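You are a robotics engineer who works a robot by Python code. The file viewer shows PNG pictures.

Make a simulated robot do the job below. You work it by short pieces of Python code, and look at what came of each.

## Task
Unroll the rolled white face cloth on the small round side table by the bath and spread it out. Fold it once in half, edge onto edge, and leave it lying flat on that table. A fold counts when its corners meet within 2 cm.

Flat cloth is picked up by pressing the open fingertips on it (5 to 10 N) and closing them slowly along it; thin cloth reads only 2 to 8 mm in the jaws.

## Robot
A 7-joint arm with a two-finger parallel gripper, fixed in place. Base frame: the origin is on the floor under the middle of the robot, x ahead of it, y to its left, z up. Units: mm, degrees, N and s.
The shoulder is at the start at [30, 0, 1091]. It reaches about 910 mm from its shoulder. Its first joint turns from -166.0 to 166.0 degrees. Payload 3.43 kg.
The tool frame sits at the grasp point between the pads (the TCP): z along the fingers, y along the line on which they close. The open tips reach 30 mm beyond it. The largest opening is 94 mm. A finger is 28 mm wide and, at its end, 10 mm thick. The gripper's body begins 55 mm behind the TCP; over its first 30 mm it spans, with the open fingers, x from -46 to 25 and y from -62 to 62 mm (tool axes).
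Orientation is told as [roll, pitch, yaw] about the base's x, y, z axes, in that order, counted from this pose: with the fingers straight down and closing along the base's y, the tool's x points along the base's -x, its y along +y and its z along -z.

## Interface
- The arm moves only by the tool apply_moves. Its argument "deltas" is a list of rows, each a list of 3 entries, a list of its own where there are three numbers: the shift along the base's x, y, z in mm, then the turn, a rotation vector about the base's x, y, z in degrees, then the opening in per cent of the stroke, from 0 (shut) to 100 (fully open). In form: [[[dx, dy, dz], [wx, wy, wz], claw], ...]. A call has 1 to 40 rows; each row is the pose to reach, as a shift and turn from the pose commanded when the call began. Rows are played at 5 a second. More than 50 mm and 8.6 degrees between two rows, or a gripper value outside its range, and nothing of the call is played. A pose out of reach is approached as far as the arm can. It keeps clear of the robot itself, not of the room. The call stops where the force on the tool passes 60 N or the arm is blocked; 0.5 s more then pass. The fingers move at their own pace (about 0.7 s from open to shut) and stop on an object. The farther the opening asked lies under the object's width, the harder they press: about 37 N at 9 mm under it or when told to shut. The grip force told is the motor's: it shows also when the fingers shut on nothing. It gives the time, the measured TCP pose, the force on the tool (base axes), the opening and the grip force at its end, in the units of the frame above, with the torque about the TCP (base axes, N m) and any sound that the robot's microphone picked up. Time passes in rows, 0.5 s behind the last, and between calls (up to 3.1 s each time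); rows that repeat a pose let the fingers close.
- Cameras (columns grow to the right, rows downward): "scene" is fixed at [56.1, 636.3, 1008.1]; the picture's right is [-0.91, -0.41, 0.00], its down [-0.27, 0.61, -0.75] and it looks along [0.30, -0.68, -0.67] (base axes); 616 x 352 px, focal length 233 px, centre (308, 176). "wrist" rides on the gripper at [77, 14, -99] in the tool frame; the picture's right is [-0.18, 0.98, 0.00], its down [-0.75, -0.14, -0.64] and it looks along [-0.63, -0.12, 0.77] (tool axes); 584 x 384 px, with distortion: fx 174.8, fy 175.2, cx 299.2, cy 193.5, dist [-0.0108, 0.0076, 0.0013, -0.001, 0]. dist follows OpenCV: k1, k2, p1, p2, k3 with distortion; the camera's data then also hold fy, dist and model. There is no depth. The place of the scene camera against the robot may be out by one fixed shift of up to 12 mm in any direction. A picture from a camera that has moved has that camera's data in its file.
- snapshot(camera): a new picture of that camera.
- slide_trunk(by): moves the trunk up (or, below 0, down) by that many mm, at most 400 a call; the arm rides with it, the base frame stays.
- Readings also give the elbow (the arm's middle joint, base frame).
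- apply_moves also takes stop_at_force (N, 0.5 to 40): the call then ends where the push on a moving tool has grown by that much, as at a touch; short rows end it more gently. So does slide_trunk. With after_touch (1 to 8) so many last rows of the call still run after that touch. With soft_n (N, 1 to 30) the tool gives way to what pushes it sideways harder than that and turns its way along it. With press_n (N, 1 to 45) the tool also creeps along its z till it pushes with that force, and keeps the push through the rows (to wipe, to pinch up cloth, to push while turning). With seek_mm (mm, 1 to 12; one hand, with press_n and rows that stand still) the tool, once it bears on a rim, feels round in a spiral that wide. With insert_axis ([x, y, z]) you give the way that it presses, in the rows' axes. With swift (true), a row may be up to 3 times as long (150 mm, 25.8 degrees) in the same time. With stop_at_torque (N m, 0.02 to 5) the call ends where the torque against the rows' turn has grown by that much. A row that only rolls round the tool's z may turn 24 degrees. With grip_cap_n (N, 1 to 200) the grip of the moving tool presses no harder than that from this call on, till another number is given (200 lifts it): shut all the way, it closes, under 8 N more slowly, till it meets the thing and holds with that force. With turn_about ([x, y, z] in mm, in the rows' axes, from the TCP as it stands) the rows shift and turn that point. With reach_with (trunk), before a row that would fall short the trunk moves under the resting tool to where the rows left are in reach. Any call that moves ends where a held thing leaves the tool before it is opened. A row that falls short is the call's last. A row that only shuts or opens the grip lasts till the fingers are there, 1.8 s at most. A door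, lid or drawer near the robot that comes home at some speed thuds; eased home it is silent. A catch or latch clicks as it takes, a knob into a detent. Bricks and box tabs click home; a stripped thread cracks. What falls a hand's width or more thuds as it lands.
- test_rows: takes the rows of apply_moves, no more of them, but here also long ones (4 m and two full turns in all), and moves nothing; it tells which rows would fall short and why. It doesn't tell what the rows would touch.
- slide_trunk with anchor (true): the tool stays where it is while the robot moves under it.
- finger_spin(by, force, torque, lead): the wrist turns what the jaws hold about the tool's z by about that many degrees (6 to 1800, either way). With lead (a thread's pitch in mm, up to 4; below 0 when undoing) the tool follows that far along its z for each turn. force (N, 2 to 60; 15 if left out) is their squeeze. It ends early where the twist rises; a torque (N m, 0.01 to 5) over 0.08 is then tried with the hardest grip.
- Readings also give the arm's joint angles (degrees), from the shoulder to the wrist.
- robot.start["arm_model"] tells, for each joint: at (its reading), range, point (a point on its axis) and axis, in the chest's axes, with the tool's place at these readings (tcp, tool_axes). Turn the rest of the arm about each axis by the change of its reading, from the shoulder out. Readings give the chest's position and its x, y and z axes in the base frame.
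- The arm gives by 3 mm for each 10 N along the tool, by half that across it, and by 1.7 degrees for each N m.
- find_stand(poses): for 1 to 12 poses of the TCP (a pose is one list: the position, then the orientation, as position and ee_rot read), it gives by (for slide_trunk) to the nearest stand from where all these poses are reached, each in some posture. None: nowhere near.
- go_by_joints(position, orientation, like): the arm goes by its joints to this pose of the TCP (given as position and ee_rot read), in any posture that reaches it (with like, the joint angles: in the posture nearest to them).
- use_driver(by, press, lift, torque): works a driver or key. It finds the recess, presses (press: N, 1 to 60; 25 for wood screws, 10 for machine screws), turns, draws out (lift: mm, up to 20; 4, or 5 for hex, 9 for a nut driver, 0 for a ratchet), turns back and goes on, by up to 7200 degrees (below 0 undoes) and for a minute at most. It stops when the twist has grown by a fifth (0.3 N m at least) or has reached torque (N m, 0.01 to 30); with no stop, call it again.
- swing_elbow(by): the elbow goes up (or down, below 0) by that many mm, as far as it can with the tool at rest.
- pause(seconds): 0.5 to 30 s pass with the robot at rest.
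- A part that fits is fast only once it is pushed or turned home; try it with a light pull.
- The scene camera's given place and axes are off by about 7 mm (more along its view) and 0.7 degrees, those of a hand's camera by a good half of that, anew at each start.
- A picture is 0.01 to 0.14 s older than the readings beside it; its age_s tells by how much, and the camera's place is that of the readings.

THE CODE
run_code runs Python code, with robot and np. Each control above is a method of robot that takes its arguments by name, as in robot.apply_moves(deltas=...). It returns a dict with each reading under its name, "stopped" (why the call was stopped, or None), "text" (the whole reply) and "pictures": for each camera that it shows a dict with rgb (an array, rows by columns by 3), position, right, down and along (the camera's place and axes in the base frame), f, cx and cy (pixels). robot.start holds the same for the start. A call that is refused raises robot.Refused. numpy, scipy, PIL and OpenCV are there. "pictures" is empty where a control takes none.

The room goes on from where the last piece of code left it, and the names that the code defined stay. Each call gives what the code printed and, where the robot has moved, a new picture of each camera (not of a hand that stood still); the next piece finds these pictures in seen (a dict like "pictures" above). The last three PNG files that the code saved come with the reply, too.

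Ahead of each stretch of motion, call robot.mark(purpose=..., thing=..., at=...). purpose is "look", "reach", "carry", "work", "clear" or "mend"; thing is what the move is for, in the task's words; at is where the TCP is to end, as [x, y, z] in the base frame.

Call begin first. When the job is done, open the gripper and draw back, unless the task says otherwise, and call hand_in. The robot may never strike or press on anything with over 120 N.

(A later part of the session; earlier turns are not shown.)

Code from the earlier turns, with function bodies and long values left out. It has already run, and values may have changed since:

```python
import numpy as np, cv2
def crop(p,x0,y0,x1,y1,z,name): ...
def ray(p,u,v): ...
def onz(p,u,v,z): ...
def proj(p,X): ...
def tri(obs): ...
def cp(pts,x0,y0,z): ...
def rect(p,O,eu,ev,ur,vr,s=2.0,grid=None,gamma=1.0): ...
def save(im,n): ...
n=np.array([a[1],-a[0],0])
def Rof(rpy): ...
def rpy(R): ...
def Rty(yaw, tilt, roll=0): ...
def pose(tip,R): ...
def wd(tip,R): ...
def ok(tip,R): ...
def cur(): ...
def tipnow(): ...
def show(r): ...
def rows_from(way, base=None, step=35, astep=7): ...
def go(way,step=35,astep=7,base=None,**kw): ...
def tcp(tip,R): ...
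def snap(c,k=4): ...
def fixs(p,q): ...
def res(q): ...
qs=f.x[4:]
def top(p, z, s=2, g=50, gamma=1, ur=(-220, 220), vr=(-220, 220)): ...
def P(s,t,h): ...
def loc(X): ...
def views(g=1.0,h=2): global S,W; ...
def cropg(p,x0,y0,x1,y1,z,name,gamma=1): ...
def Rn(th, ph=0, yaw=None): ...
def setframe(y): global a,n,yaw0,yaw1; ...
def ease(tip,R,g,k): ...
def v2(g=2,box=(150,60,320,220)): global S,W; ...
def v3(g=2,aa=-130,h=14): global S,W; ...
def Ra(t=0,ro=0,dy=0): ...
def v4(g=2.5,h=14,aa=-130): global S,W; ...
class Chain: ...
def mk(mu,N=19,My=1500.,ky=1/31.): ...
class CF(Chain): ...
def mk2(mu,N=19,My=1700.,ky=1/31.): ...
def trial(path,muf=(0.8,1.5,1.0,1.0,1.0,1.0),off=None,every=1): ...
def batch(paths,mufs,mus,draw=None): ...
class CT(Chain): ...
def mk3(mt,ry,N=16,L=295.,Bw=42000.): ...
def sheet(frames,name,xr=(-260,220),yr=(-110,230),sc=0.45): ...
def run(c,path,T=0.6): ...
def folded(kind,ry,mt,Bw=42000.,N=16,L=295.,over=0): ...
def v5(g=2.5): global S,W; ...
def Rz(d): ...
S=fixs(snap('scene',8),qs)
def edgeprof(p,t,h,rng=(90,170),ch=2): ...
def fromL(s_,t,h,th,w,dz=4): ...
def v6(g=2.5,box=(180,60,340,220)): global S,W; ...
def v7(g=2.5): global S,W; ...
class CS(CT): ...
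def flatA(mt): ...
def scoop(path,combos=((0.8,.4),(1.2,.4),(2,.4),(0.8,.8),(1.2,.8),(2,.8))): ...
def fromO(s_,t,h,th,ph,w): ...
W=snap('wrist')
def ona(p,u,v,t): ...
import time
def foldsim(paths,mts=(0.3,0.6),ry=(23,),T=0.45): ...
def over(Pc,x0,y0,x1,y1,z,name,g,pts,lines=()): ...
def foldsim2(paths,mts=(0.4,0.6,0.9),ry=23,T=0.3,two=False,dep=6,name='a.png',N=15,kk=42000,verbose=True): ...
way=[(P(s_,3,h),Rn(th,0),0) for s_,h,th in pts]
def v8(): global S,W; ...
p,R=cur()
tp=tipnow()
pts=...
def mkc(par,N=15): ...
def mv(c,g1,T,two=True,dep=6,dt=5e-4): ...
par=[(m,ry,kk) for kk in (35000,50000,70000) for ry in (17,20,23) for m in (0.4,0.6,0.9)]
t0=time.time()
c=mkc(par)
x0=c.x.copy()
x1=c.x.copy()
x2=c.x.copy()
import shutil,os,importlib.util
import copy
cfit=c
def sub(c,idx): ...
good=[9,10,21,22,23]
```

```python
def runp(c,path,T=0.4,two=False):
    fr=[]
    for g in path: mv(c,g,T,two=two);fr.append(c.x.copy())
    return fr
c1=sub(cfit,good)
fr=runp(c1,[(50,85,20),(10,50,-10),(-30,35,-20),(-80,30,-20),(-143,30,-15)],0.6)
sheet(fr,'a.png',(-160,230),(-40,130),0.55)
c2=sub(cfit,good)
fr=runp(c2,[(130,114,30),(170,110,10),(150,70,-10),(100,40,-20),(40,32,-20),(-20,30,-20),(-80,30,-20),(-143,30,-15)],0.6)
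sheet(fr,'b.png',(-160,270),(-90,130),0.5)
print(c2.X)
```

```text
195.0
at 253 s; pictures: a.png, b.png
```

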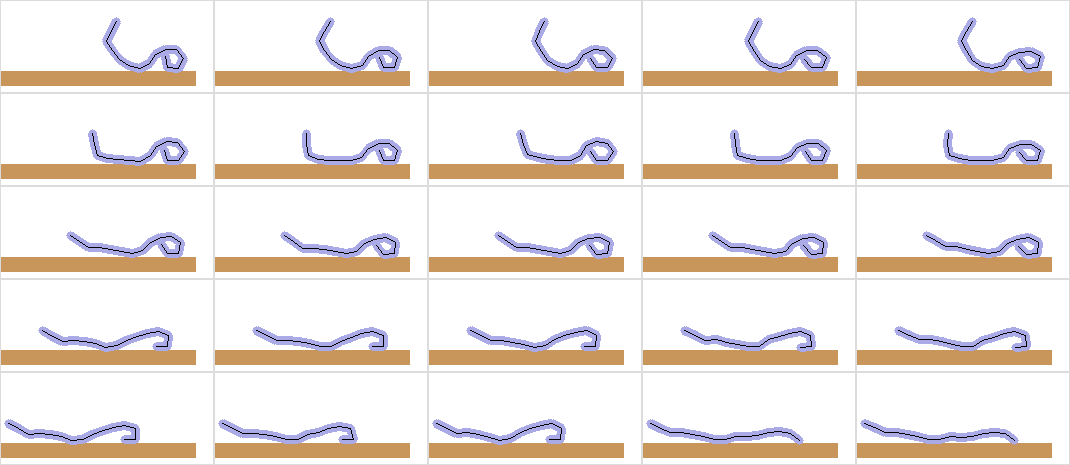

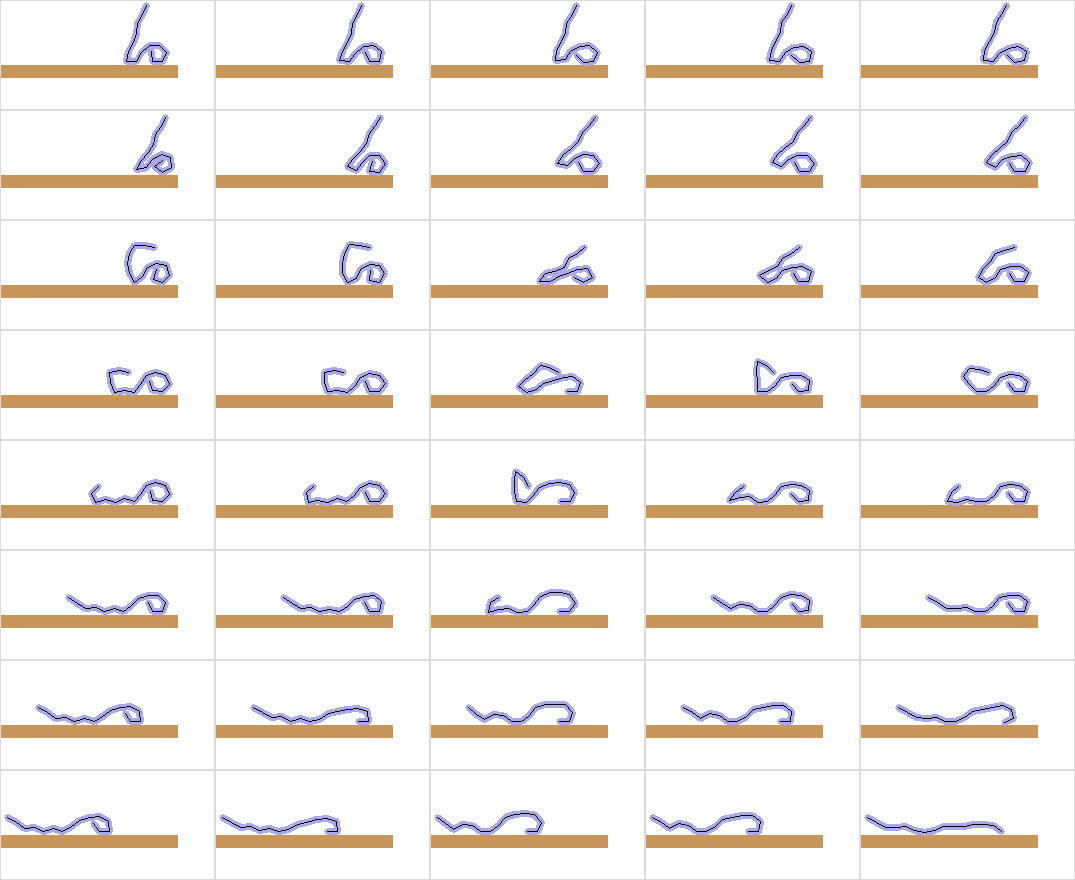

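```python
class FS:
    def __init__(s,x,tr,mu,ry,kk,l):
        s.z=(x[...,0]+1j*x[...,1]).astype(complex);s.v=np.zeros_like(s.z);s.tr=tr.copy();s.l=l;s.B,s.N=s.z.shape
        s.mu=np.array(mu,float)[:,None];s.ty=l/np.array(ry,float)[:,None];s.k=np.array(kk,float)[:,None]/l/l
        s.w=np.ones(s.N);s.w[[0,-1]]=.5;s.im=9810/np.maximum(s.w,.7);s.an=s.z.real.copy();s.cnt=0;s.damp=10;s.muc=0.8
        s.pm=np.abs(np.arange(s.N)[:,None]-np.arange(s.N-1)[None]-0.5)>2;s.amax=np.zeros(s.B);s.fs=np.zeros((s.B,s.N,s.N-1))
    @property
    def x(s): return np.stack([s.z.real,s.z.imag],-1)
    def step(s,dt,pin=None):
        z=s.z;e=z[:,1:]-z[:,:-1];d=np.abs(e);t=e/d;tc=t.conj();F=np.zeros_like(z)
        f=(50*(d-s.l)+0.015*((s.v[:,1:]-s.v[:,:-1])*tc).real)*t
        th=np.angle(t[:,1:]*tc[:,:-1]);s.tr=np.minimum(np.maximum(s.tr,th-s.ty),th+s.ty);M=s.k*(th-s.tr);s.th=th
        Q=np.zeros_like(d);Q[:,:-1]-=M;Q[:,1:]+=M
        f=f+1j*t*Q/d
        F[:,:-1]+=f;F[:,1:]-=f
        Nn=np.maximum(0,15*(7-z.imag));Nn=np.maximum(0,Nn-0.02*s.v.imag*(Nn>0));lim=s.mu*Nn
        ft=np.minimum(np.maximum(-15*(z.real-s.an),-lim),lim);s.an=z.real+ft/15
        F+=ft+1j*(Nn-s.w)
        if s.cnt%30==0:
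            mid=(z[:,1:]+z[:,:-1])/2;s.pb,s.pi,s.pj=np.nonzero((np.abs(z[:,:,None]-mid[:,None])<21)&s.pm);s.I=s.pb*s.N+s.pi;s.J=s.pb*s.N+s.pj
            s.amax=np.maximum(s.amax,z[:,-4:].imag.max(1)-7)
        s.cnt+=1
        if len(s.I):
            zf=z.ravel();vf=s.v.ravel();ee=zf[s.J+1]-zf[s.J];rel=zf[s.I]-zf[s.J];u=np.clip((rel/ee).real,0,1);dd=rel-u*ee;dn=np.abs(dd)+1e-9
            fn=5*np.maximum(0,13.5-dn);nr=dd/dn;vt=((vf[s.I]-vf[s.J]*(1-u)-vf[s.J+1]*u)*nr.conj()).imag
            fs=np.clip(s.fs[s.pb,s.pi,s.pj]-3*vt*dt,-s.muc*fn,s.muc*fn);s.fs[s.pb,s.pi,s.pj]=fs
            fc=nr*(fn+1j*fs);idx=np.concatenate([s.I,s.J,s.J+1]);val=np.concatenate([fc,-fc*(1-u),-fc*u]);K=s.B*s.N
            F+=(np.bincount(idx,val.real,K)+1j*np.bincount(idx,val.imag,K)).reshape(z.shape)
        s.v+=dt*(F*s.im-s.damp*s.v)
        if pin:
            for i,p in pin.items(): s.v[:,i]=(p-z[:,i])/dt
        s.z=z+dt*s.v
    def to(s,g1,T,dt=7e-4):
        g0=s.z[:,0].copy();K=int(T/dt)
        for k in range(1,K+1): s.step(dt,{0:g0+(g1-g0)*k/K})
    def rest(s,T,dt=7e-4):
        for k in range(int(T/dt)): s.step(dt)
# re-fit with the fast model
par=np.array([(m,ry,kk) for kk in (45000,55000,65000,80000,95000) for ry in (16,18,20,22,24) for m in (0.4,0.6,0.8,1.0,1.3)],float)
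def fresh(par,N=15,L=280.,tr0=None):
    l=L/(N-1);B=len(par);sv=np.arange(1,N-1)*l;tr=l/np.sqrt(32**2-(32**2-12**2)*sv/L);tr[0]=np.radians(10);tr[1]=np.radians(-20)
    tr=-np.minimum(np.tile(tr,(B,1)),l/par[:,1:2])
    if tr0 is not None: tr=tr0
    c=FS(np.tile(np.stack([np.arange(N)*l-149,np.full(N,7.)],1),(B,1,1)),tr,par[:,0],par[:,1],par[:,2],l)
    for k in range(600): c.tr=tr*min(1,k/450);c.step(7e-4)
    return c
E=lambda s_,h,th:s_+6*np.sin(np.radians(th))+1j*(h+6*np.cos(np.radians(th)))
t0=time.time();c=fresh(par);x0=c.x
for g in [(-135,25,-50),(-112,45,-4),(-92,68,0),(-70,97,5),(-43,117,12),(-12,127,22),(20,126,32),(50,113,42)]: c.to(E(*g),0.45)
c.to(c.z[:,0],0.6);x1=c.x
for g in [(52,127,42),(60,138,43),(76,130,46),(90,114,49)]: c.to(E(*g),0.4)
c.to(c.z[:,0],1.2);x2=c.x;print(time.time()-t0)
keep=[]
for b,p_ in enumerate(par):
    if x1[b,:,0].min()<-10 and x2[b,:,0].min()>55:
        keep.append(b);print(p_,'arch %.1f end %d | arch %.1f crease %d | arch %d crease %d maxx %d'%(x0[b,8:,1].max()-7,x0[b,-1,0],x1[b,9:,1].max()-7,x1[b,:,0].min(),x2[b,9:,1].max()-7,x2[b,:,0].min(),x2[b,:,0].max()))
ffit=c;parfit=par
```

```text
4.590322732925415
[4.0e-01 1.6e+01 4.5e+04] arch 11.7 end 125 | arch 17.7 crease -15 | arch 32 crease 72 maxx 169
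[6.0e-01 1.6e+01 4.5e+04] arch 10.1 end 127 | arch 13.0 crease -16 | arch 32 crease 70 maxx 167
[4.0e-01 1.8e+01 4.5e+04] arch 8.9 end 128 | arch 13.0 crease -15 | arch 27 crease 61 maxx 167
[6.0e-01 1.6e+01 5.5e+04] arch 12.1 end 125 | arch 19.3 crease -15 | arch 35 crease 76 maxx 174
[8.0e-01 1.6e+01 5.5e+04] arch 10.8 end 126 | arch 14.0 crease -17 | arch 33 crease 75 maxx 175
[1.0e+00 1.6e+01 5.5e+04] arch 9.8 end 127 | arch 12.5 crease -17 | arch 32 crease 73 maxx 172
[1.3e+00 1.6e+01 5.5e+04] arch 8.8 end 128 | arch 11.1 crease -17 | arch 29 crease 55 maxx 161
[4.0e-01 1.8e+01 5.5e+04] arch 11.3 end 126 | arch 16.8 crease -15 | arch 33 crease 76 maxx 172
[6.0e-01 1.8e+01 5.5e+04] arch 9.7 end 127 | arch 13.5 crease -16 | arch 31 crease 75 maxx 170
[8.0e-01 1.8e+01 5.5e+04] arch 8.6 end 128 | arch 11.9 crease -16 | arch 31 crease 68 maxx 168
[4.0e-01 2.0e+01 5.5e+04] arch 8.7 end 128 | arch 13.5 crease -16 | arch 28 crease 69 maxx 168
[8.0e-01 1.6e+01 6.5e+04] arch 12.6 end 125 | arch 22.0 crease -13 | arch 33 crease 83 maxx 199
[1.0e+00 1.6e+01 6.5e+04] arch 11.2 end 126 | arch 15.0 crease -17 | arch 34 crease 76 maxx 176
[1.3e+00 1.6e+01 6.5e+04] arch 10.0 end 127 | arch 12.8 crease -17 | arch 33 crease 76 maxx 177
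[6.0e-01 1.8e+01 6.5e+04] arch 11.7 end 126 | arch 20.1 crease -14 | arch 35 crease 77 maxx 175
[8.0e-01 1.8e+01 6.5e+04] arch 10.1 end 127 | arch 14.8 crease -16 | arch 33 crease 76 maxx 174
[1.0e+00 1.8e+01 6.5e+04] arch 9.2 end 128 | arch 13.0 crease -17 | arch 32 crease 76 maxx 174
[1.3e+00 1.8e+01 6.5e+04] arch 8.2 end 129 | arch 11.0 crease -17 | arch 32 crease 76 maxx 174
[4.0e-01 2.0e+01 6.5e+04] arch 10.6 end 126 | arch 15.4 crease -16 | arch 30 crease 75 maxx 173
[6.0e-01 2.0e+01 6.5e+04] arch 9.1 end 127 | arch 13.0 crease -17 | arch 29 crease 73 maxx 171
[8.0e-01 2.0e+01 6.5e+04] arch 8.2 end 128 | arch 11.4 crease -17 | arch 29 crease 71 maxx 169
[1.3e+00 1.6e+01 8.0e+04] arch 11.8 end 126 | arch 18.3 crease -16 | arch 30 crease 94 maxx 225
[1.0e+00 1.8e+01 8.0e+04] arch 11.6 end 127 | arch 20.8 crease -14 | arch 34 crease 81 maxx 198
[1.3e+00 1.8e+01 8.0e+04] arch 9.7 end 128 | arch 15.8 crease -16 | arch 34 crease 80 maxx 198
[6.e-01 2.e+01 8.e+04] arch 11.6 end 126 | arch 18.8 crease -15 | arch 34 crease 76 maxx 176
[8.e-01 2.e+01 8.e+04] arch 10.1 end 127 | arch 15.0 crease -16 | arch 32 crease 77 maxx 177
[1.e+00 2.e+01 8.e+04] arch 9.0 end 128 | arch 13.0 crease -17 | arch 32 crease 77 maxx 177
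[1.3e+00 2.0e+01 8.0e+04] arch 7.9 end 129 | arch 11.0 crease -17 | arch 31 crease 77 maxx 178
[4.0e-01 2.2e+01 8.0e+04] arch 10.5 end 126 | arch 16.2 crease -16 | arch 30 crease 75 maxx 175
[6.0e-01 2.2e+01 8.0e+04] arch 9.0 end 127 | arch 13.3 crease -17 | arch 30 crease 75 maxx 175
[8.0e-01 2.2e+01 8.0e+04] arch 8.2 end 128 | arch 11.5 crease -17 | arch 29 crease 72 maxx 172
[1.0e+00 2.2e+01 8.0e+04] arch 7.6 end 129 | arch 10.6 crease -17 | arch 29 crease 68 maxx 169
[8.0e-01 2.0e+01 9.5e+04] arch 12.6 end 126 | arch 24.7 crease -10 | arch 35 crease 76 maxx 177
[1.0e+00 2.0e+01 9.5e+04] arch 11.2 end 127 | arch 20.0 crease -14 | arch 35 crease 75 maxx 178
[1.3e+00 2.0e+01 9.5e+04] arch 9.6 end 128 | arch 16.3 crease -15 | arch 34 crease 76 maxx 178
[6.0e-01 2.2e+01 9.5e+04] arch 11.4 end 127 | arch 18.8 crease -15 | arch 32 crease 75 maxx 177
[8.0e-01 2.2e+01 9.5e+04] arch 9.9 end 127 | arch 15.5 crease -16 | arch 32 crease 74 maxx 177
[1.0e+00 2.2e+01 9.5e+04] arch 8.8 end 128 | arch 13.3 crease -17 | arch 32 crease 75 maxx 178
[1.3e+00 2.2e+01 9.5e+04] arch 7.6 end 129 | arch 11.3 crease -17 | arch 32 crease 76 maxx 179
[4.0e-01 2.4e+01 9.5e+04] arch 10.9 end 127 | arch 19.3 crease -15 | arch 32 crease 73 maxx 175
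[6.0e-01 2.4e+01 9.5e+04] arch 9.5 end 127 | arch 15.2 crease -16 | arch 32 crease 73 maxx 175
[8.0e-01 2.4e+01 9.5e+04] arch 8.5 end 128 | arch 13.0 crease -17 | arch 32 crease 74 maxx 175
[1.0e+00 2.4e+01 9.5e+04] arch 7.6 end 129 | arch 11.6 crease -17 | arch 32 crease 74 maxx 175
[1.3e+00 2.4e+01 9.5e+04] arch 6.7 end 129 | arch 9.7 crease -17 | arch 31 crease 69 maxx 172
at 253 s; pictures: none, as the robot has not moved
```

```python
def subF(c,idx):
    d=copy.copy(c);idx=np.array(idx)
    for k in('z','v','tr','mu','ty','k','an','amax','fs'): setattr(d,k,getattr(c,k)[idx].copy())
    d.B=len(idx);d.cnt=0;return d
best=[b for b in keep if x1[b,9:,1].max()-7<13.6 and x2[b,:,0].min()>66]
c=subF(ffit,best);fr=[]
for g in [(50,85,20),(10,50,-10),(-30,32,-20),(-80,24,-20),(-110,22,-20),(-143,22,-15)]: c.to(E(*g),0.8);fr.append(c.x)
for j,b in enumerate(best): print(parfit[b],'maxx',[int(f[j,:,0].max()) for f in fr],'end',fr[-1][j,-1].round(),'arch',fr[-1][j,9:,1].max().round()-7)
sheet([f[::3] for f in fr],'a.png',(-160,200),(-20,110),0.5)
```

```text
[6.0e-01 1.6e+01 4.5e+04] maxx [167, 169, 167, 147, 126, 94] end [74.  7.] arch 23.0
[1.0e+00 1.6e+01 5.5e+04] maxx [173, 174, 169, 148, 134, 128] end [128.   7.] arch 13.0
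[6.0e-01 1.8e+01 5.5e+04] maxx [172, 173, 169, 147, 121, 89] end [69.  7.] arch 26.0
[8.0e-01 1.8e+01 5.5e+04] maxx [168, 168, 168, 148, 133, 128] end [128.   7.] arch 13.0
[4.0e-01 2.0e+01 5.5e+04] maxx [168, 174, 170, 147, 117, 85] end [65.  7.] arch 27.0
[1.3e+00 1.6e+01 6.5e+04] maxx [177, 177, 170, 148, 134, 128] end [128.   7.] arch 14.0
[1.0e+00 1.8e+01 6.5e+04] maxx [175, 175, 169, 148, 131, 127] end [128.   7.] arch 15.0
[1.3e+00 1.8e+01 6.5e+04] maxx [175, 176, 170, 149, 132, 129] end [129.   7.] arch 14.0
[6.0e-01 2.0e+01 6.5e+04] maxx [172, 172, 170, 147, 120, 87] end [68.  7.] arch 27.0
[8.0e-01 2.0e+01 6.5e+04] maxx [170, 171, 170, 148, 131, 128] end [128.   7.] arch 13.0
[1.e+00 2.e+01 8.e+04] maxx [177, 177, 170, 148, 130, 127] end [127.   7.] arch 16.0
[1.3e+00 2.0e+01 8.0e+04] maxx [178, 178, 171, 149, 131, 125] end [126.   7.] arch 18.0
[6.0e-01 2.2e+01 8.0e+04] maxx [176, 176, 170, 147, 130, 125] end [125.   7.] arch 16.0
[8.0e-01 2.2e+01 8.0e+04] maxx [173, 174, 170, 148, 130, 126] end [127.   7.] arch 14.0
[1.0e+00 2.2e+01 8.0e+04] maxx [170, 171, 170, 148, 130, 128] end [128.   7.] arch 14.0
[1.0e+00 2.2e+01 9.5e+04] maxx [178, 178, 170, 147, 130, 125] end [126.   7.] arch 18.0
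[1.3e+00 2.2e+01 9.5e+04] maxx [179, 179, 170, 147, 130, 127] end [128.   7.] arch 15.0
[8.0e-01 2.4e+01 9.5e+04] maxx [176, 176, 169, 144, 128, 125] end [125.   7.] arch 17.0
[1.0e+00 2.4e+01 9.5e+04] maxx [176, 176, 170, 144, 129, 126] end [127.   7.] arch 16.0
[1.3e+00 2.4e+01 9.5e+04] maxx [173, 173, 170, 145, 130, 128] end [129.   7.] arch 14.0
at 253 s; pictures: a.png
```

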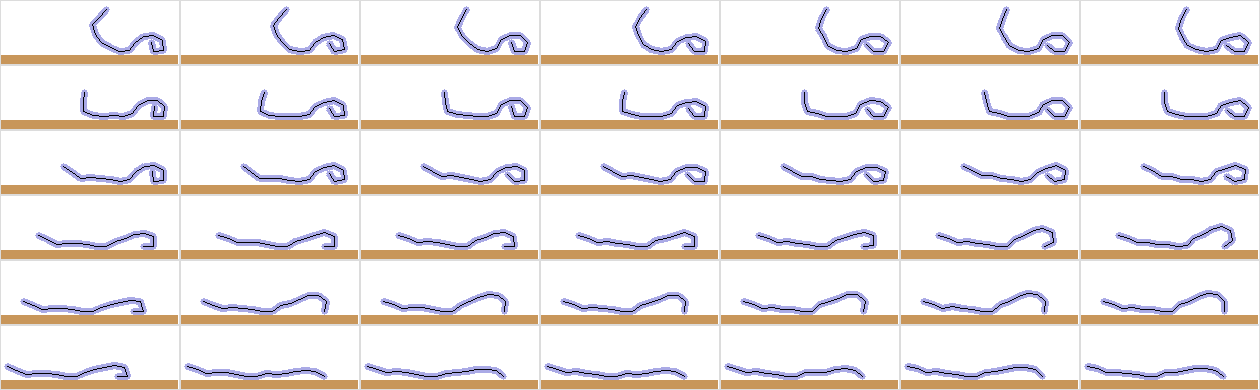

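```python
c.to(E(-156,20,-15),0.6);c.to(c.z[:,0],0.3);cR=c
ens=[3,5,10,12,14,19]
print(parfit[np.array(best)[ens]],c.z[ens,-1].round(),(c.z[ens,9:].imag.max(1)-7).round(1));print(np.degrees(c.tr[ens]).round())
def evalp(PP,T=0.5,ens=ens,frames=False,base=None):
    base=cR if base is None else base
    PP=np.array(PP);K=len(PP);c=subF(base,np.tile(ens,K));ne=c.z[:,-1].real.copy();fr=[]
    for j in range(PP.shape[1]):
        c.to(np.repeat(PP[:,j],len(ens))+ne,T)
        if j==0:c.amax[:]=0
        fr.append(c.x)
    c.to(c.z[:,0],0.2);c.rest(0.7);fr.append(c.x)
    sh=lambda v:v.reshape(K,-1)
    out=dict(mis=sh(c.z[:,0].real-c.z[:,-1].real),dz=sh(c.z[:,0].imag-c.z[:,-1].imag),amax=sh(c.amax),hmax=sh(c.z.imag.max(1)),slide=sh(c.z[:,-1].real-ne),arch=sh(c.z[:,-4:].imag.max(1)-7))
    return (out,fr,c) if frames else out
def pe(o):
    for i in range(len(o['mis'])): print(i,*['%s %s'%(k,o[k][i].round().astype(int).tolist()) for k in o])
# paths of the edge relative to the lower edge
p0=np.array([-235+70j,-195+105j,-140+133j,-105+131j,-74+117j,-48+96j,-29+68j,-15+45j,-10+38j])
p1=np.array([-235+75j,-195+118j,-150+142j,-110+140j,-74+120j,-48+96j,-27+68j,-10+45j,-4+38j])
p2=np.array([-235+80j,-200+125j,-160+152j,-115+150j,-78+122j,-52+92j,-30+64j,-12+45j,-4+38j])
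p3=np.array([-235+75j,-195+118j,-150+142j,-110+135j,-85+110j,-60+80j,-35+55j,-12+42j,-2+38j])
t0=time.time();o,fr,cc=evalp([p0,p1,p2,p3],frames=True);pe(o);print(time.time()-t0)
sheet([f[[2,4,8,10,14,16,20,22]] for f in fr],'a.png',(-130,170),(-10,170),0.48)
```

```text
[[8.0e-01 1.8e+01 5.5e+04]
 [1.3e+00 1.6e+01 6.5e+04]
 [1.0e+00 2.0e+01 8.0e+04]
 [6.0e-01 2.2e+01 8.0e+04]
 [1.0e+00 2.2e+01 8.0e+04]
 [1.3e+00 2.4e+01 9.5e+04]] [115.+7.j 116.+7.j 113.+7.j 111.+7.j 114.+7.j 115.+7.j] [13.  13.2 17.3 18.  15.1 15.7]
[[-10.  20. -40. -41. -21.   7.  22. -50. -33. -47. -62. -64. -64.]
 [-10.  20. -40. -41. -43.   7.   3. -50. -53. -58. -63. -70. -72.]
 [-10.  20. -40. -28. -20.   9.  22. -47. -37. -46. -57. -57. -57.]
 [-10.  20. -40. -11. -21.  13.  28. -48. -26. -26. -52. -52. -52.]
 [-10.  21. -40.  -8. -21.  10.  32. -46. -24. -25. -52. -52. -52.]
 [-10.  20. -28.  -7. -20.  11.  37. -43. -14. -30. -48. -48. -48.]]
0 mis [-9, -11, -13, -13, -12, -11] dz [26, 26, 32, 34, 30, 30] amax [14, 14, 18, 18, 16, 17] hmax [32, 33, 38, 41, 36, 37] slide [0, 0, 0, 0, 0, 0] arch [11, 11, 15, 16, 13, 14]
1 mis [-6, -9, -9, -9, -9, -7] dz [26, 32, 31, 33, 29, 29] amax [14, 18, 18, 18, 16, 17] hmax [33, 39, 38, 39, 35, 36] slide [0, 0, 0, 0, 0, 0] arch [12, 15, 15, 15, 13, 14]
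2 mis [-15, -157, -155, -21, -15, -13] dz [39, -19, -17, 34, 36, 38] amax [22, 32, 37, 23, 18, 20] hmax [45, 44, 42, 41, 42, 44] slide [0, 14, 8, 6, 0, 0] arch [20, 19, 17, 16, 17, 19]
3 mis [-14, -16, -18, -22, -18, -13] dz [38, 38, 40, 34, 39, 35] amax [19, 21, 22, 18, 21, 18] hmax [45, 45, 47, 41, 46, 42] slide [0, 0, 0, 8, 0, 0] arch [19, 20, 21, 16, 20, 17]
2.470984935760498
at 253 s; pictures: a.png
```

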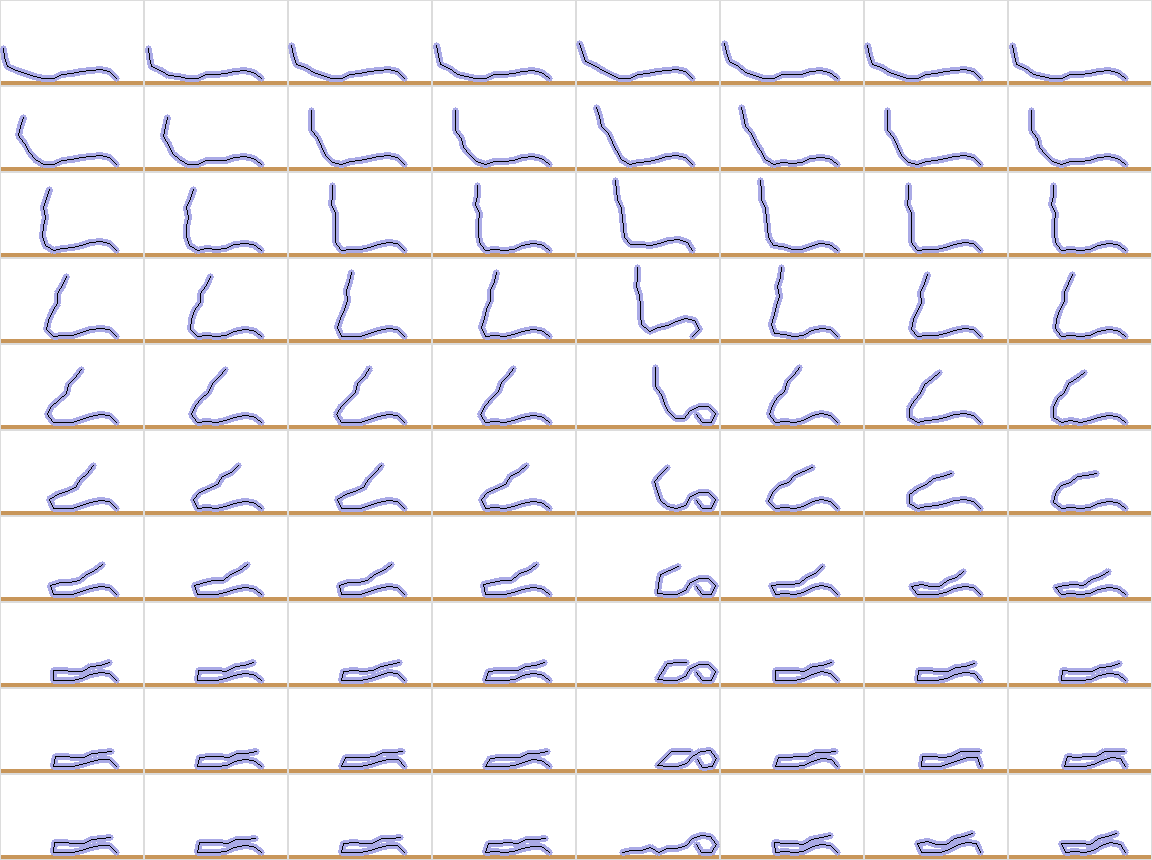

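```python
def tr_(way):
    rows=rows_from(way,None,1000,170)
    return robot.test_rows(deltas=rows)['text']
for psi in(-110,-118,-125):
    setframe(psi)
    for nm,t,dz in(('near',-134,0),('near',-134,-15),('far',134,0),('far',134,10)):
        R=Rz(dz)@Rn(60,0);tip=P(152,t,0)
        way=[(P(200,0,200),Rn(20,0),0),(P(200,t,60),R,0),(P(180,t,-5),R,0),(tip,R,0),(P(158,t,30),R,0),(P(152,t,25),Rz(dz)@Rn(25,0),0),(P(152,t,20),Rz(dz)@Rn(-12,0),0)]
        print(psi,nm,dz,[round(wd(w[0],w[1])) for w in way],tr_(way))
setframe(-100)
```

```text
-110 near 0 [438, 478, 525, 517, 493, 420, 449] every row is in reach
-110 near -15 [438, 446, 497, 488, 463, 403, 457] every row is in reach
-110 far 0 [438, 674, 708, 702, 685, 634, 654] would fall short: row 3 (row 3: joint 2 at its end (1 is at the shoulder); short by 10.0 mm and 0.0 degrees; another posture of the arm reaches the last pose; with reach_with the robot looks for a place from which the rows are in reach)
-110 far 10 [438, 703, 736, 730, 713, 649, 646] would fall short: row 3, 4, 5 (row 3: joint 2 at its end (1 is at the shoulder); short by 64.0 mm and 0.0 degrees; another posture of the arm reaches the last pose; with reach_with the robot looks for a place from which the rows are in reach)
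-118 near 0 [401, 442, 495, 489, 463, 400, 450] every row is in reach
-118 near -15 [401, 414, 471, 465, 438, 386, 456] every row is in reach
-118 far 0 [401, 630, 668, 664, 645, 601, 636] every row is in reach
-118 far 10 [401, 659, 696, 692, 674, 616, 629] every row is in reach
-125 near 0 [369, 415, 473, 469, 442, 387, 453] every row is in reach
-125 near -15 [369, 392, 453, 450, 422, 376, 458] would fall short: row 2, 3, 4, 5, 6 (row 2: the arm would meet the robot's body; short by 44.0 mm and 9.0 degrees; another posture of the arm reaches the last pose; with reach_with the robot looks for a place from which the rows are in reach)
-125 far 0 [369, 592, 634, 631, 611, 573, 619] every row is in reach
-125 far 10 [369, 620, 660, 658, 638, 587, 612] every row is in reach
at 253 s; pictures: scene, wrist
```

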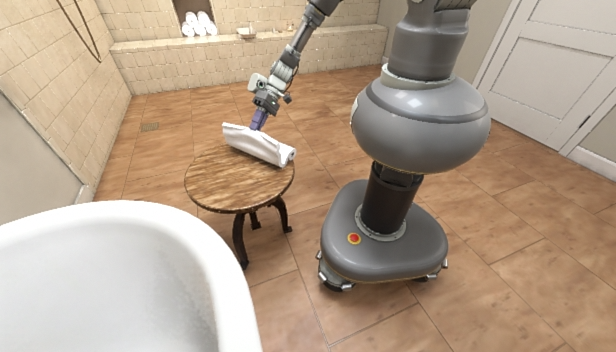

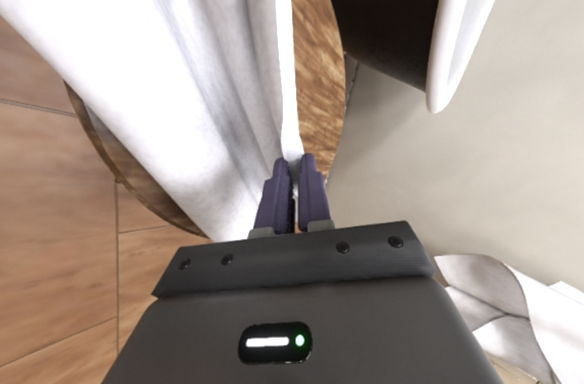

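```python
def toCT(f,idx):
    f=subF(f,idx);c=CS([0]*f.B,N=f.N,L=f.l*(f.N-1));c.mt=f.mu[:,0].copy();c.pp=None;c.k=f.k.copy();c.ty=f.ty.copy();c.fin=None;c.tr=f.tr.copy();c.x=f.x.copy();c.v[:]=0;return c
idx=np.array(best)[[3,10,12,14,19]]
c=toCT(ffit,idx);c.gg=np.tile([90,114,49.],(c.B,1))
path=[(110,170,30),(140,225,10),(205,235,0),(205,190,0),(170,130,-15),(110,70,-30),(50,40,-40),(-20,30,-40),(-60,26,-30),(-95,22,-25)]
fr=runp(c,path,0.6,two=False);mv(c,c.gg,0.3,two=False);c.rest(0.7);fr.append(c.x.copy())
sheet(fr,'a.png',(-120,270),(-70,250),0.33)
print([f[:,:,1].min(1).round().tolist() for f in fr[:4]],c.x[:,-1].round(),np.degrees(c.tr).round())
```

```text
[[6.0, 5.0, 6.0, 6.0, 6.0], [7.0, 7.0, 7.0, 7.0, 7.0], [10.0, 15.0, 7.0, 7.0, 7.0], [4.0, 3.0, 4.0, 4.0, 4.0]] [[140.   6.]
 [142.   6.]
 [139.   6.]
 [139.   6.]
 [140.   6.]] [[-10.  20. -40. -41. -21.   7.  22. -50. -33. -47. -62. -64. -64.]
 [-10.  20. -40. -28. -20.   9.  22. -47. -37. -46. -57. -57. -57.]
 [-10.  20. -40. -11. -21.  13.  28. -48. -26. -26. -52. -52. -52.]
 [-10.  20. -40.  -8. -21.  10.  32. -46. -24. -25. -52. -52. -52.]
 [-10.  20. -28.  -7. -20.  11.  37. -43. -14. -30. -48. -48. -48.]]
at 253 s; pictures: a.png
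```

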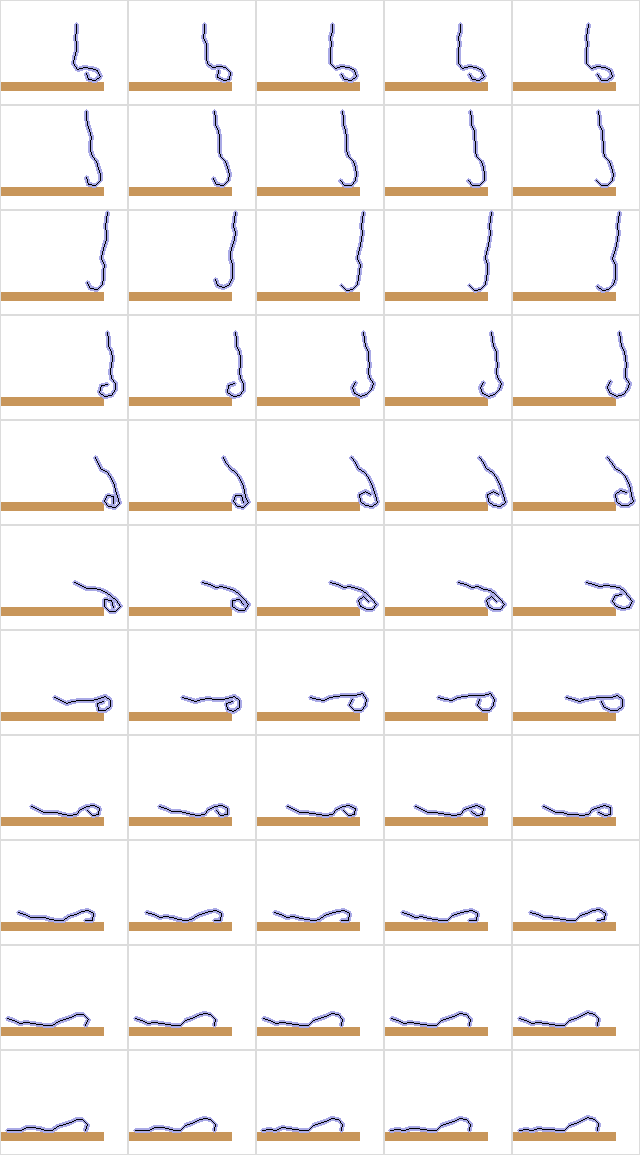

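```python
c=toCT(ffit,idx);c.gg=np.tile([90,114,49.],(c.B,1))
path=[(115,175,30),(150,258,10),(240,255,0),(240,195,0),(190,135,-15),(120,75,-30),(50,42,-40),(-20,30,-40),(-60,26,-30),(-97,22,-25)]
fr=runp(c,path,0.6,two=False);mv(c,c.gg,0.3,two=False);c.rest(0.7);fr.append(c.x.copy())
sheet(fr[1:5],'a.png',(60,290),(-70,270),0.5);sheet(fr[5:],'b.png',(-120,270),(-60,100),0.5)
print([f[:,:,1].min(1).round().tolist() for f in fr[:4]],c.x[:,-1].round(),np.degrees(c.tr).round());cR2=c
```

```text
[[6.0, 6.0, 6.0, 6.0, 6.0], [22.0, 31.0, 19.0, 18.0, 18.0], [34.0, 39.0, 33.0, 32.0, 32.0], [-28.0, -23.0, -28.0, -27.0, -23.0]] [[172.   6.]
 [170.   6.]
 [167.   6.]
 [171.   6.]
 [171.   6.]] [[-10.  20. -40. -41. -21.   7.  22. -50. -33. -47. -62. -64. -64.]
 [-10.  20. -40. -28. -20.   9.  22. -47. -37. -46. -57. -57. -57.]
 [-10.  20. -40. -11. -21.  13.  28. -48. -26. -26. -52. -52. -52.]
 [-10.  20. -40.  -8. -21.  10.  32. -46. -24. -25. -52. -52. -52.]
 [-10.  20. -28.  -7. -20.  11.  37. -43. -14. -30. -48. -48. -48.]]
at 253 s; pictures: a.png, b.png
```

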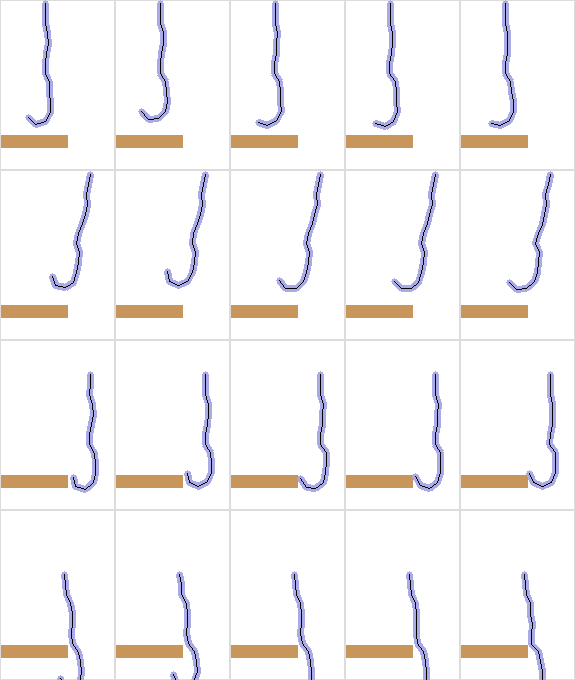

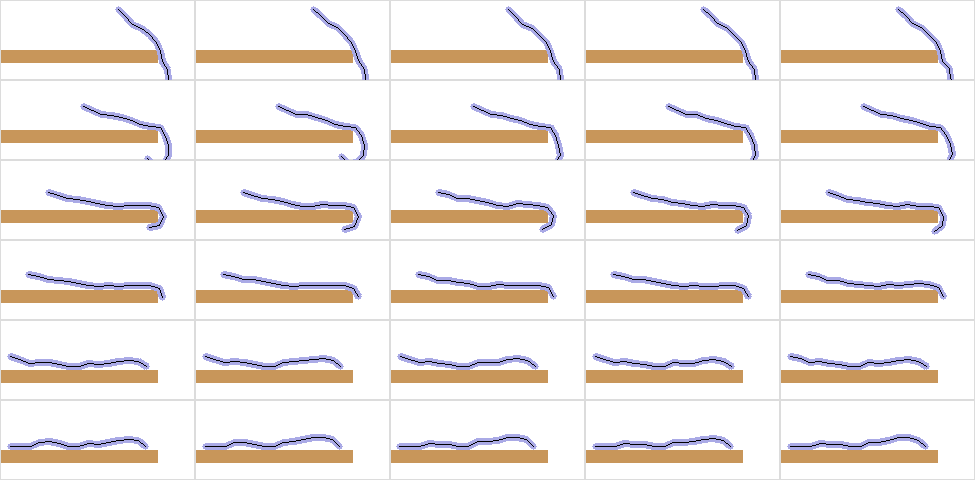

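```python
class C3:
    def __init__(s,tr,mu=1.0,ry=21,kk=80000,ks=40,kd=2,n0=-149,NS=15,NT=14,l=20.):
        s.NS,s.NT,s.l=NS,NT,l;I=lambda i,j:i*NT+j;s.I=I
        g=np.array([[n0+i*l,(j-(NT-1)/2)*l,7.] for i in range(NS) for j in range(NT)]);s.x=g;s.v=np.zeros_like(g)
        Ed=[];K=[];T=[]
        for i in range(NS):
            for j in range(NT):
                if i<NS-1:Ed.append((I(i,j),I(i+1,j)));K.append(ks)
                if j<NT-1:Ed.append((I(i,j),I(i,j+1)));K.append(ks)
                if i<NS-1 and j<NT-1:
                    Ed+=[(I(i,j),I(i+1,j+1)),(I(i+1,j),I(i,j+1))];K+=[kd/2,kd/2]
                    T+=[(I(i,j),I(i+1,j),I(i+1,j+1)),(I(i,j),I(i+1,j+1),I(i,j+1))]
        s.E=np.array(Ed);s.K=np.array(K,float);s.L0=np.linalg.norm(g[s.E[:,0]]-g[s.E[:,1]],axis=1);s.T=np.array(T)
        he={}
        for t in T:
            for k in range(3): he[(t[k],t[(k+1)%3])]=t[(k+2)%3]
        H=np.array([(p,q,he[(p,q)],he[(q,p)]) for (p,q) in he if p<q and (q,p) in he]);s.H=H
        di=H[:,1]//NT-H[:,0]//NT;dj=H[:,1]%NT-H[:,0]%NT;diag=(di!=0)&(dj!=0);s.row=np.where(di==0,H[:,0]//NT,-1)
        s.kh=kk/l/l*np.where(diag,1.4,1.);s.ty=l/ry*np.where(diag,0.85,1.)
        s.tr0=np.where(s.row>0,np.concatenate([[0],tr,[0]])[s.row],0.);s.tr=s.tr0*0
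        s.mu=mu;s.w=np.ones(len(g));s.pin=None;s.damp=10
        import scipy.sparse as sp
        nv=len(g);ne=len(Ed);s.D=sp.csr_matrix((np.r_[np.ones(ne),-np.ones(ne)],(np.r_[np.arange(ne),np.arange(ne)],np.r_[s.E[:,1],s.E[:,0]])),shape=(ne,nv));s.DT=s.D.T.tocsr()
        s.HS=sp.csr_matrix((np.ones(4*len(H)),(H.T.ravel(),np.arange(4*len(H)))),shape=(nv,4*len(H)))
        se=[(I(i,j),I(i+1,j)) for i in range(NS-1) for j in range(NT)];r_=list(range(nv));c_=list(range(nv));v_=[1.]*nv;k=nv
        for p,q in se:
            for u in(1/3,2/3): r_+=[k,k];c_+=[p,q];v_+=[1-u,u];k+=1
        s.Sm=sp.csr_matrix((v_,(r_,c_)),shape=(k,nv));s.ST=s.Sm.T.tocsr();s.ft=np.zeros((k,3))
        for k in range(500): s.tr=s.tr0*min(1,k/400);s.step()
    def step(s,dt=7e-4):
        x=s.x;dot=lambda p,q:np.einsum('ij,ij->i',p,q)
        def cr(p,q): return np.stack([p[:,1]*q[:,2]-p[:,2]*q[:,1],p[:,2]*q[:,0]-p[:,0]*q[:,2],p[:,0]*q[:,1]-p[:,1]*q[:,0]],1)
        e=s.D@x;d=np.sqrt(dot(e,e));t=e/d[:,None];F=-(s.DT@((s.K*(d-s.L0+3e-4*dot(s.D@s.v,t)))[:,None]*t))
        x0=x[s.H[:,0]];e0=x[s.H[:,1]]-x0;e1=x[s.H[:,2]]-x0;e2=x[s.H[:,3]]-x0;n1=cr(e0,e1);n2=cr(e2,e0);L2=dot(e0,e0);L=np.sqrt(L2)
        th=np.arctan2(dot(cr(n2,n1),e0)/L,dot(n1,n2));s.th=th
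        s.tr=np.minimum(np.maximum(s.tr,th-s.ty),th+s.ty);M=s.kh*(th-s.tr)
        f2=-(M*L/dot(n1,n1))[:,None]*n1;f3=-(M*L/dot(n2,n2))[:,None]*n2;u1=(dot(e1,e0)/L2)[:,None];u2=(dot(e2,e0)/L2)[:,None]
        f1=-u1*f2-u2*f3;F+=s.HS@np.concatenate([-f1-f2-f3,f1,f2,f3]);F[:,2]-=s.w
        p=s.Sm@x;pv=s.Sm@s.v;r=np.hypot(p[:,0],p[:,1])+1e-9;q=p.copy();q[:,:2]*=np.minimum(1,192/r)[:,None];q[:,2]=np.clip(p[:,2],-20,-3);dd=p-q;dn=np.sqrt(dot(dd,dd))+1e-9;nr=dd/dn[:,None]
        vn=dot(pv,nr);fn=np.maximum(0,5*(10-dn));fn=np.maximum(0,fn-0.006*vn*(fn>0))
        ft=s.ft-5*dt*pv;ft-=dot(ft,nr)[:,None]*nr;m=np.sqrt(dot(ft,ft))+1e-9;s.ft=ft*np.minimum(1,s.mu*fn/m)[:,None]
        F+=s.ST@(fn[:,None]*nr+s.ft);s.F=F
        s.v+=dt*(F*9810-s.damp*s.v)
        if s.pin is not None: s.v[s.pin[0]]=(s.pin[1]-x[s.pin[0]])/dt
        s.x=x+dt*s.v
    def rest(s,T):
        s.pin=None
        for k in range(int(T/7e-4)): s.step()
    def to(s,idx,X,T):
        x0=s.x[idx].copy();K=int(T/7e-4)
        for k in range(1,K+1): s.pin=(idx,x0+(np.array(X)-x0)*k/K);s.step()
    @property
    def G(s): return s.x.reshape(s.NS,s.NT,3)
def draw3(cs,name,xr=(-170,240),yr=(-60,90),sc=0.8,cols=(0,2,4,6)):
    rowsI=[]
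    for G in cs:
        w=int((xr[1]-xr[0])*sc);h=int((yr[1]-yr[0])*sc);im=np.full((h,w,3),255,np.uint8);T=lambda p:(int((p[0]-xr[0])*sc),int((yr[1]-p[2])*sc))
        cv2.rectangle(im,T((-195,0,0)),T((195,0,-22)),(240,220,190),-1);cv2.rectangle(im,T((-145,0,0)),T((145,0,-22)),(200,150,90),-1);cv2.rectangle(im,(0,0),(w-1,h-1),(220,220,220),1)
        for j,col in zip(cols,[(255,0,0),(0,160,0),(0,0,255),(0,0,0),(200,0,200),(255,140,0)]): cv2.polylines(im,[np.array([T(p) for p in G[:,j]],np.int32)],False,col,1,cv2.LINE_AA)
        rowsI.append(im)
    save(np.vstack(rowsI),name)
trA=-np.radians([20,-20,38,38,40,42,45,48,51,54,54,54,54.])
t0=time.time();Gs=[]
for kd in(0.1,0.5,3,20):
    m=C3(trA,kd=kd);I=m.I;a0=m.G[:,0].round()
    idx_=[I(0,6),I(0,7)]
    for nn,hh in[(-146,25),(-135,40),(-120,45),(-110,45)]: m.to(idx_,[[nn,-10,hh],[nn,10,hh]],0.15)
    m.to(idx_,m.x[idx_],0.3);Gs.append(m.G.copy())
    print(kd,'arch',a0[9:,2].max()-7,'edge n',m.G[0,:7,0].round(),'h',m.G[0,:7,2].round())
draw3(Gs,'a.png',sc=1.5);print(time.time()-t0)
```

```text
0.1 arch 19.0 edge n [-141. -140. -139. -137. -132. -122. -110.] h [ 9. 11. 15. 22. 30. 38. 45.]
0.5 arch 18.0 edge n [-146. -145. -143. -140. -133. -123. -110.] h [13. 16. 21. 27. 35. 41. 45.]
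3 arch 16.0 edge n [-145. -143. -141. -136. -130. -121. -110.] h [22. 25. 29. 34. 39. 43. 45.]
20 arch 15.0 edge n [-143. -141. -137. -133. -127. -119. -110.] h [28. 31. 34. 38. 41. 44. 45.]
6.226412296295166
at 253 s; pictures: a.png
```

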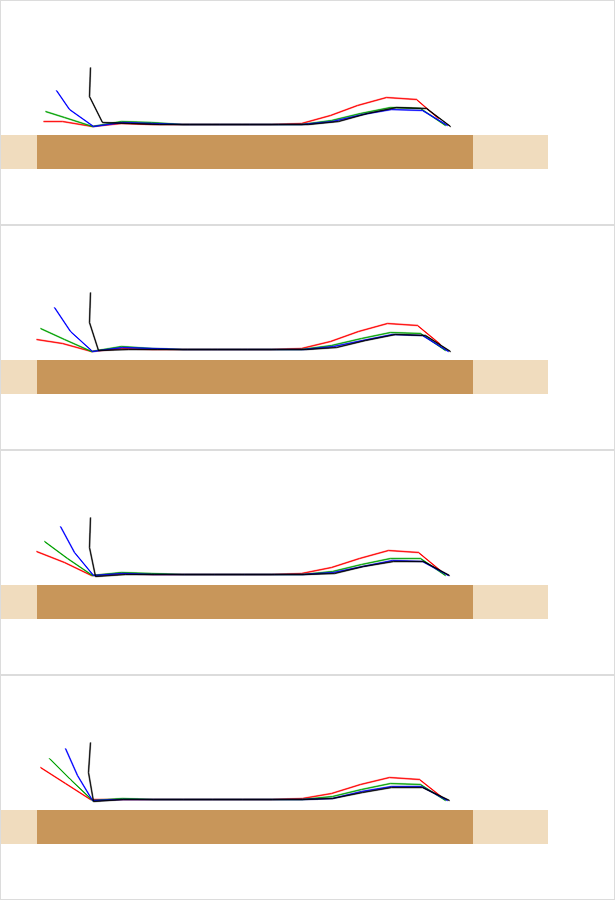

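```python
trB=np.radians([-15,20,-38,-20,-21,10,25,-46,-28,-32,-54,-54,-54.])
KW=dict(kd=4,kk=70000)
def clampto(m,js,n13,h,be,T,t0=None):
    idx=[m.I(13,j) for j in js]+[m.I(14,j) for j in js];ts=[(j-6.5)*20 for j in js];b=np.radians(be)
    # interpolate in angle
    p13=m.x[idx[:len(js)]].mean(0);e=m.x[idx[len(js):]].mean(0)-p13;b0=np.arctan2(e[2],e[0]);x0=m.x[idx].copy();K=int(T/7e-4)
    def X(n_,h_,b_): return np.array([[n_,t,h_] for t in ts]+[[n_+20*np.cos(b_),t,h_+20*np.sin(b_)] for t in ts])
    off=x0-X(p13[0],p13[2],b0)
    for k in range(1,K+1):
        f=k/K;m.pin=(idx,X(p13[0]+(n13-p13[0])*f,p13[2]+(h-p13[2])*f,b0+(b-b0)*f)+off*(1-f));m.step()
def treat(m,js,seq):
    n13=m.G[9,js,0].mean()+79
    for dn,h,be in seq: clampto(m,js,n13+dn,h,be,0.2)
    m.rest(0.25)
def lay(tr,edge,**kw):
    m=C3(trB,n0=edge-280,**KW);
    if tr is not None:
        m.x[:,2]=7;m.x[:,0]=np.repeat(np.arange(15)*20+edge-280,14);m.x[:,1]=np.tile((np.arange(14)-6.5)*20,15);m.v[:]=0
        for k in range(500): m.tr=tr*min(1,k/400);m.step()
    m.rest(0.2);return m
def rep(m,nm): print(nm,'edge h',m.G[14,:,2].round().astype(int).tolist(),'max h',m.G[8:,:,2].max(0).round().astype(int).tolist())
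t0=time.time();out=[]
m=lay(None,130);rep(m,'none');out.append(m.G.copy())
S1=[(-1,12,30),(-2,12,85),(-1,10,20)]
S2=[(-1,12,30),(-2,12,80),(-12,28,125),(-3,14,40),(-1,10,10)]
S3=[(-1,12,30),(-2,12,70),(-10,28,110),(-38,48,150),(-10,25,60),(-1,10,10)]
for nm,edge,places,seq in[('80 S1',200,([2,3],[10,11]),S1),('80 S2',200,([2,3],[10,11]),S2),('80 S3',200,([2,3],[10,11]),S3),('100 S2',188,([1,2],[11,12]),S2),('100 S3',188,([1,2],[11,12]),S3),('120 S2',174,([0,1],[12,13]),S2),('0 S3',212,([6,7],),S3)]:
    m=lay(None,edge)
    for js in places: treat(m,js,seq)
    m2=lay(m.tr.copy(),130);rep(m2,nm);out.append(m2.G.copy())
draw3(out,'a.png',xr=(-20,170),yr=(-5,45),sc=2.6);print(time.time()-t0)
```

```text
none edge h [7, 6, 6, 6, 6, 6, 6, 6, 6, 6, 6, 6, 6, 5] max h [20, 19, 19, 19, 19, 19, 19, 19, 18, 18, 17, 15, 14, 14]
80 S1 edge h [7, 6, 6, 7, 6, 6, 6, 6, 6, 6, 7, 7, 7, 6] max h [13, 12, 12, 12, 13, 14, 14, 14, 15, 14, 13, 13, 13, 14]
80 S2 edge h [7, 7, 7, 7, 6, 6, 6, 6, 6, 6, 9, 7, 7, 7] max h [13, 13, 13, 13, 13, 13, 14, 14, 14, 14, 14, 14, 14, 14]
80 S3 edge h [7, 7, 7, 7, 7, 7, 6, 6, 6, 6, 8, 7, 7, 6] max h [12, 13, 14, 14, 14, 14, 14, 14, 14, 14, 14, 14, 14, 14]
100 S2 edge h [7, 7, 7, 6, 6, 6, 6, 6, 6, 6, 6, 9, 7, 7] max h [13, 12, 12, 13, 13, 13, 13, 13, 14, 14, 14, 14, 14, 14]
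100 S3 edge h [7, 7, 7, 7, 6, 6, 6, 6, 6, 6, 6, 9, 7, 7] max h [12, 13, 13, 13, 14, 14, 14, 14, 14, 14, 14, 14, 14, 14]
120 S2 edge h [7, 7, 6, 6, 6, 6, 6, 6, 6, 6, 6, 6, 9, 8] max h [12, 11, 12, 12, 13, 13, 13, 13, 13, 13, 13, 14, 14, 14]
0 S3 edge h [7, 6, 6, 6, 6, 6, 12, 10, 7, 6, 6, 6, 6, 6] max h [18, 18, 17, 17, 16, 16, 15, 15, 16, 16, 16, 16, 15, 14]
35.61633253097534
at 253 s; pictures: a.png
```

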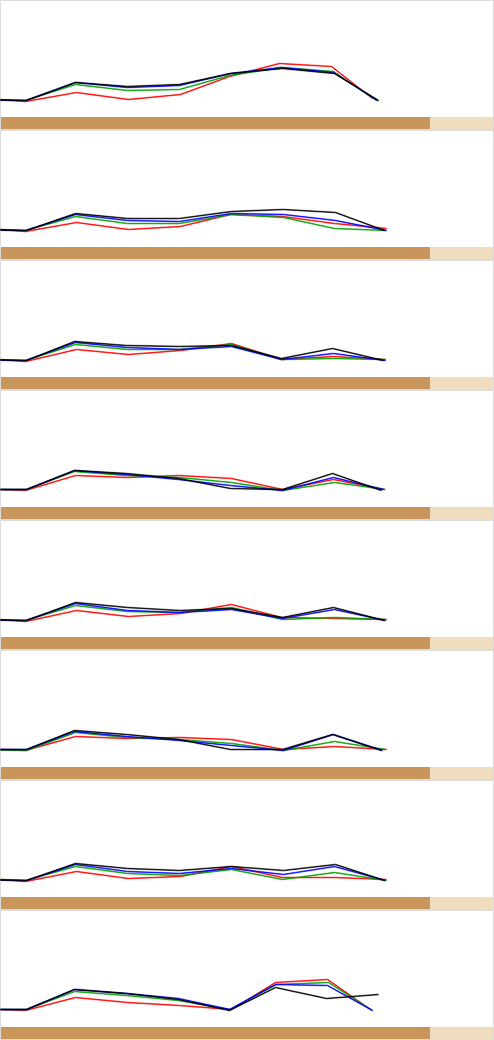

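```python
setframe(-100)
way=[(P(103,2,145),Rn(38,0),0),(P(118,2,180),Rn(26,0),0),(P(136,2,222),Rn(14,0),0),(P(150,2,256),Rn(6,0),0)]
robot.mark(purpose='mend',thing='face cloth: lift it to draw the curl out again',at=tcp(way[-1][0],way[-1][1]))
go(way,step=18,astep=6)
W=snap('wrist');S=fixs(snap('scene'),qs)
p,R=cur();tp=tipnow()
pts=[(tp-d*R[:,2]+R[:,0]*x_+R[:,1]*y_,c) for d,c in[(0,(255,0,0)),(10,(0,200,0)),(20,(0,0,255)),(30,(255,160,0))] for x_ in(-14,14) for y_ in (-5,5)]
over(W,240,100,360,240,6,'b.png',1.2,pts)
cropg(S,195,60,325,190,7,'a.png',2)
save(rect(S,P(0,-128,0),n,[0,0,1],(60,260),(-30,280),3,20,2),'c.png')
```

```text
{'stopped': None, 'clock': 255.8, 'position': [498.9, -23.3, 734.0], 'ee_rot': [6.2, 0.1, -9.9], 'force': [0.3, 0.1, -0.2], 'moment': [0.19, -0.04, -0.01], 'grip_width': 10.2, 'gripper_force': 19.2, 'joint angles': [6.1, 44.9, 0.6, 108.5, 12.9, 26.7, -7.2], 'trunk travel left (down, up)': [-1.0, 589.0]} tip [499.4 -20.1 704.2]
at 259 s; pictures: scene, wrist, b.png, a.png, c.png
```

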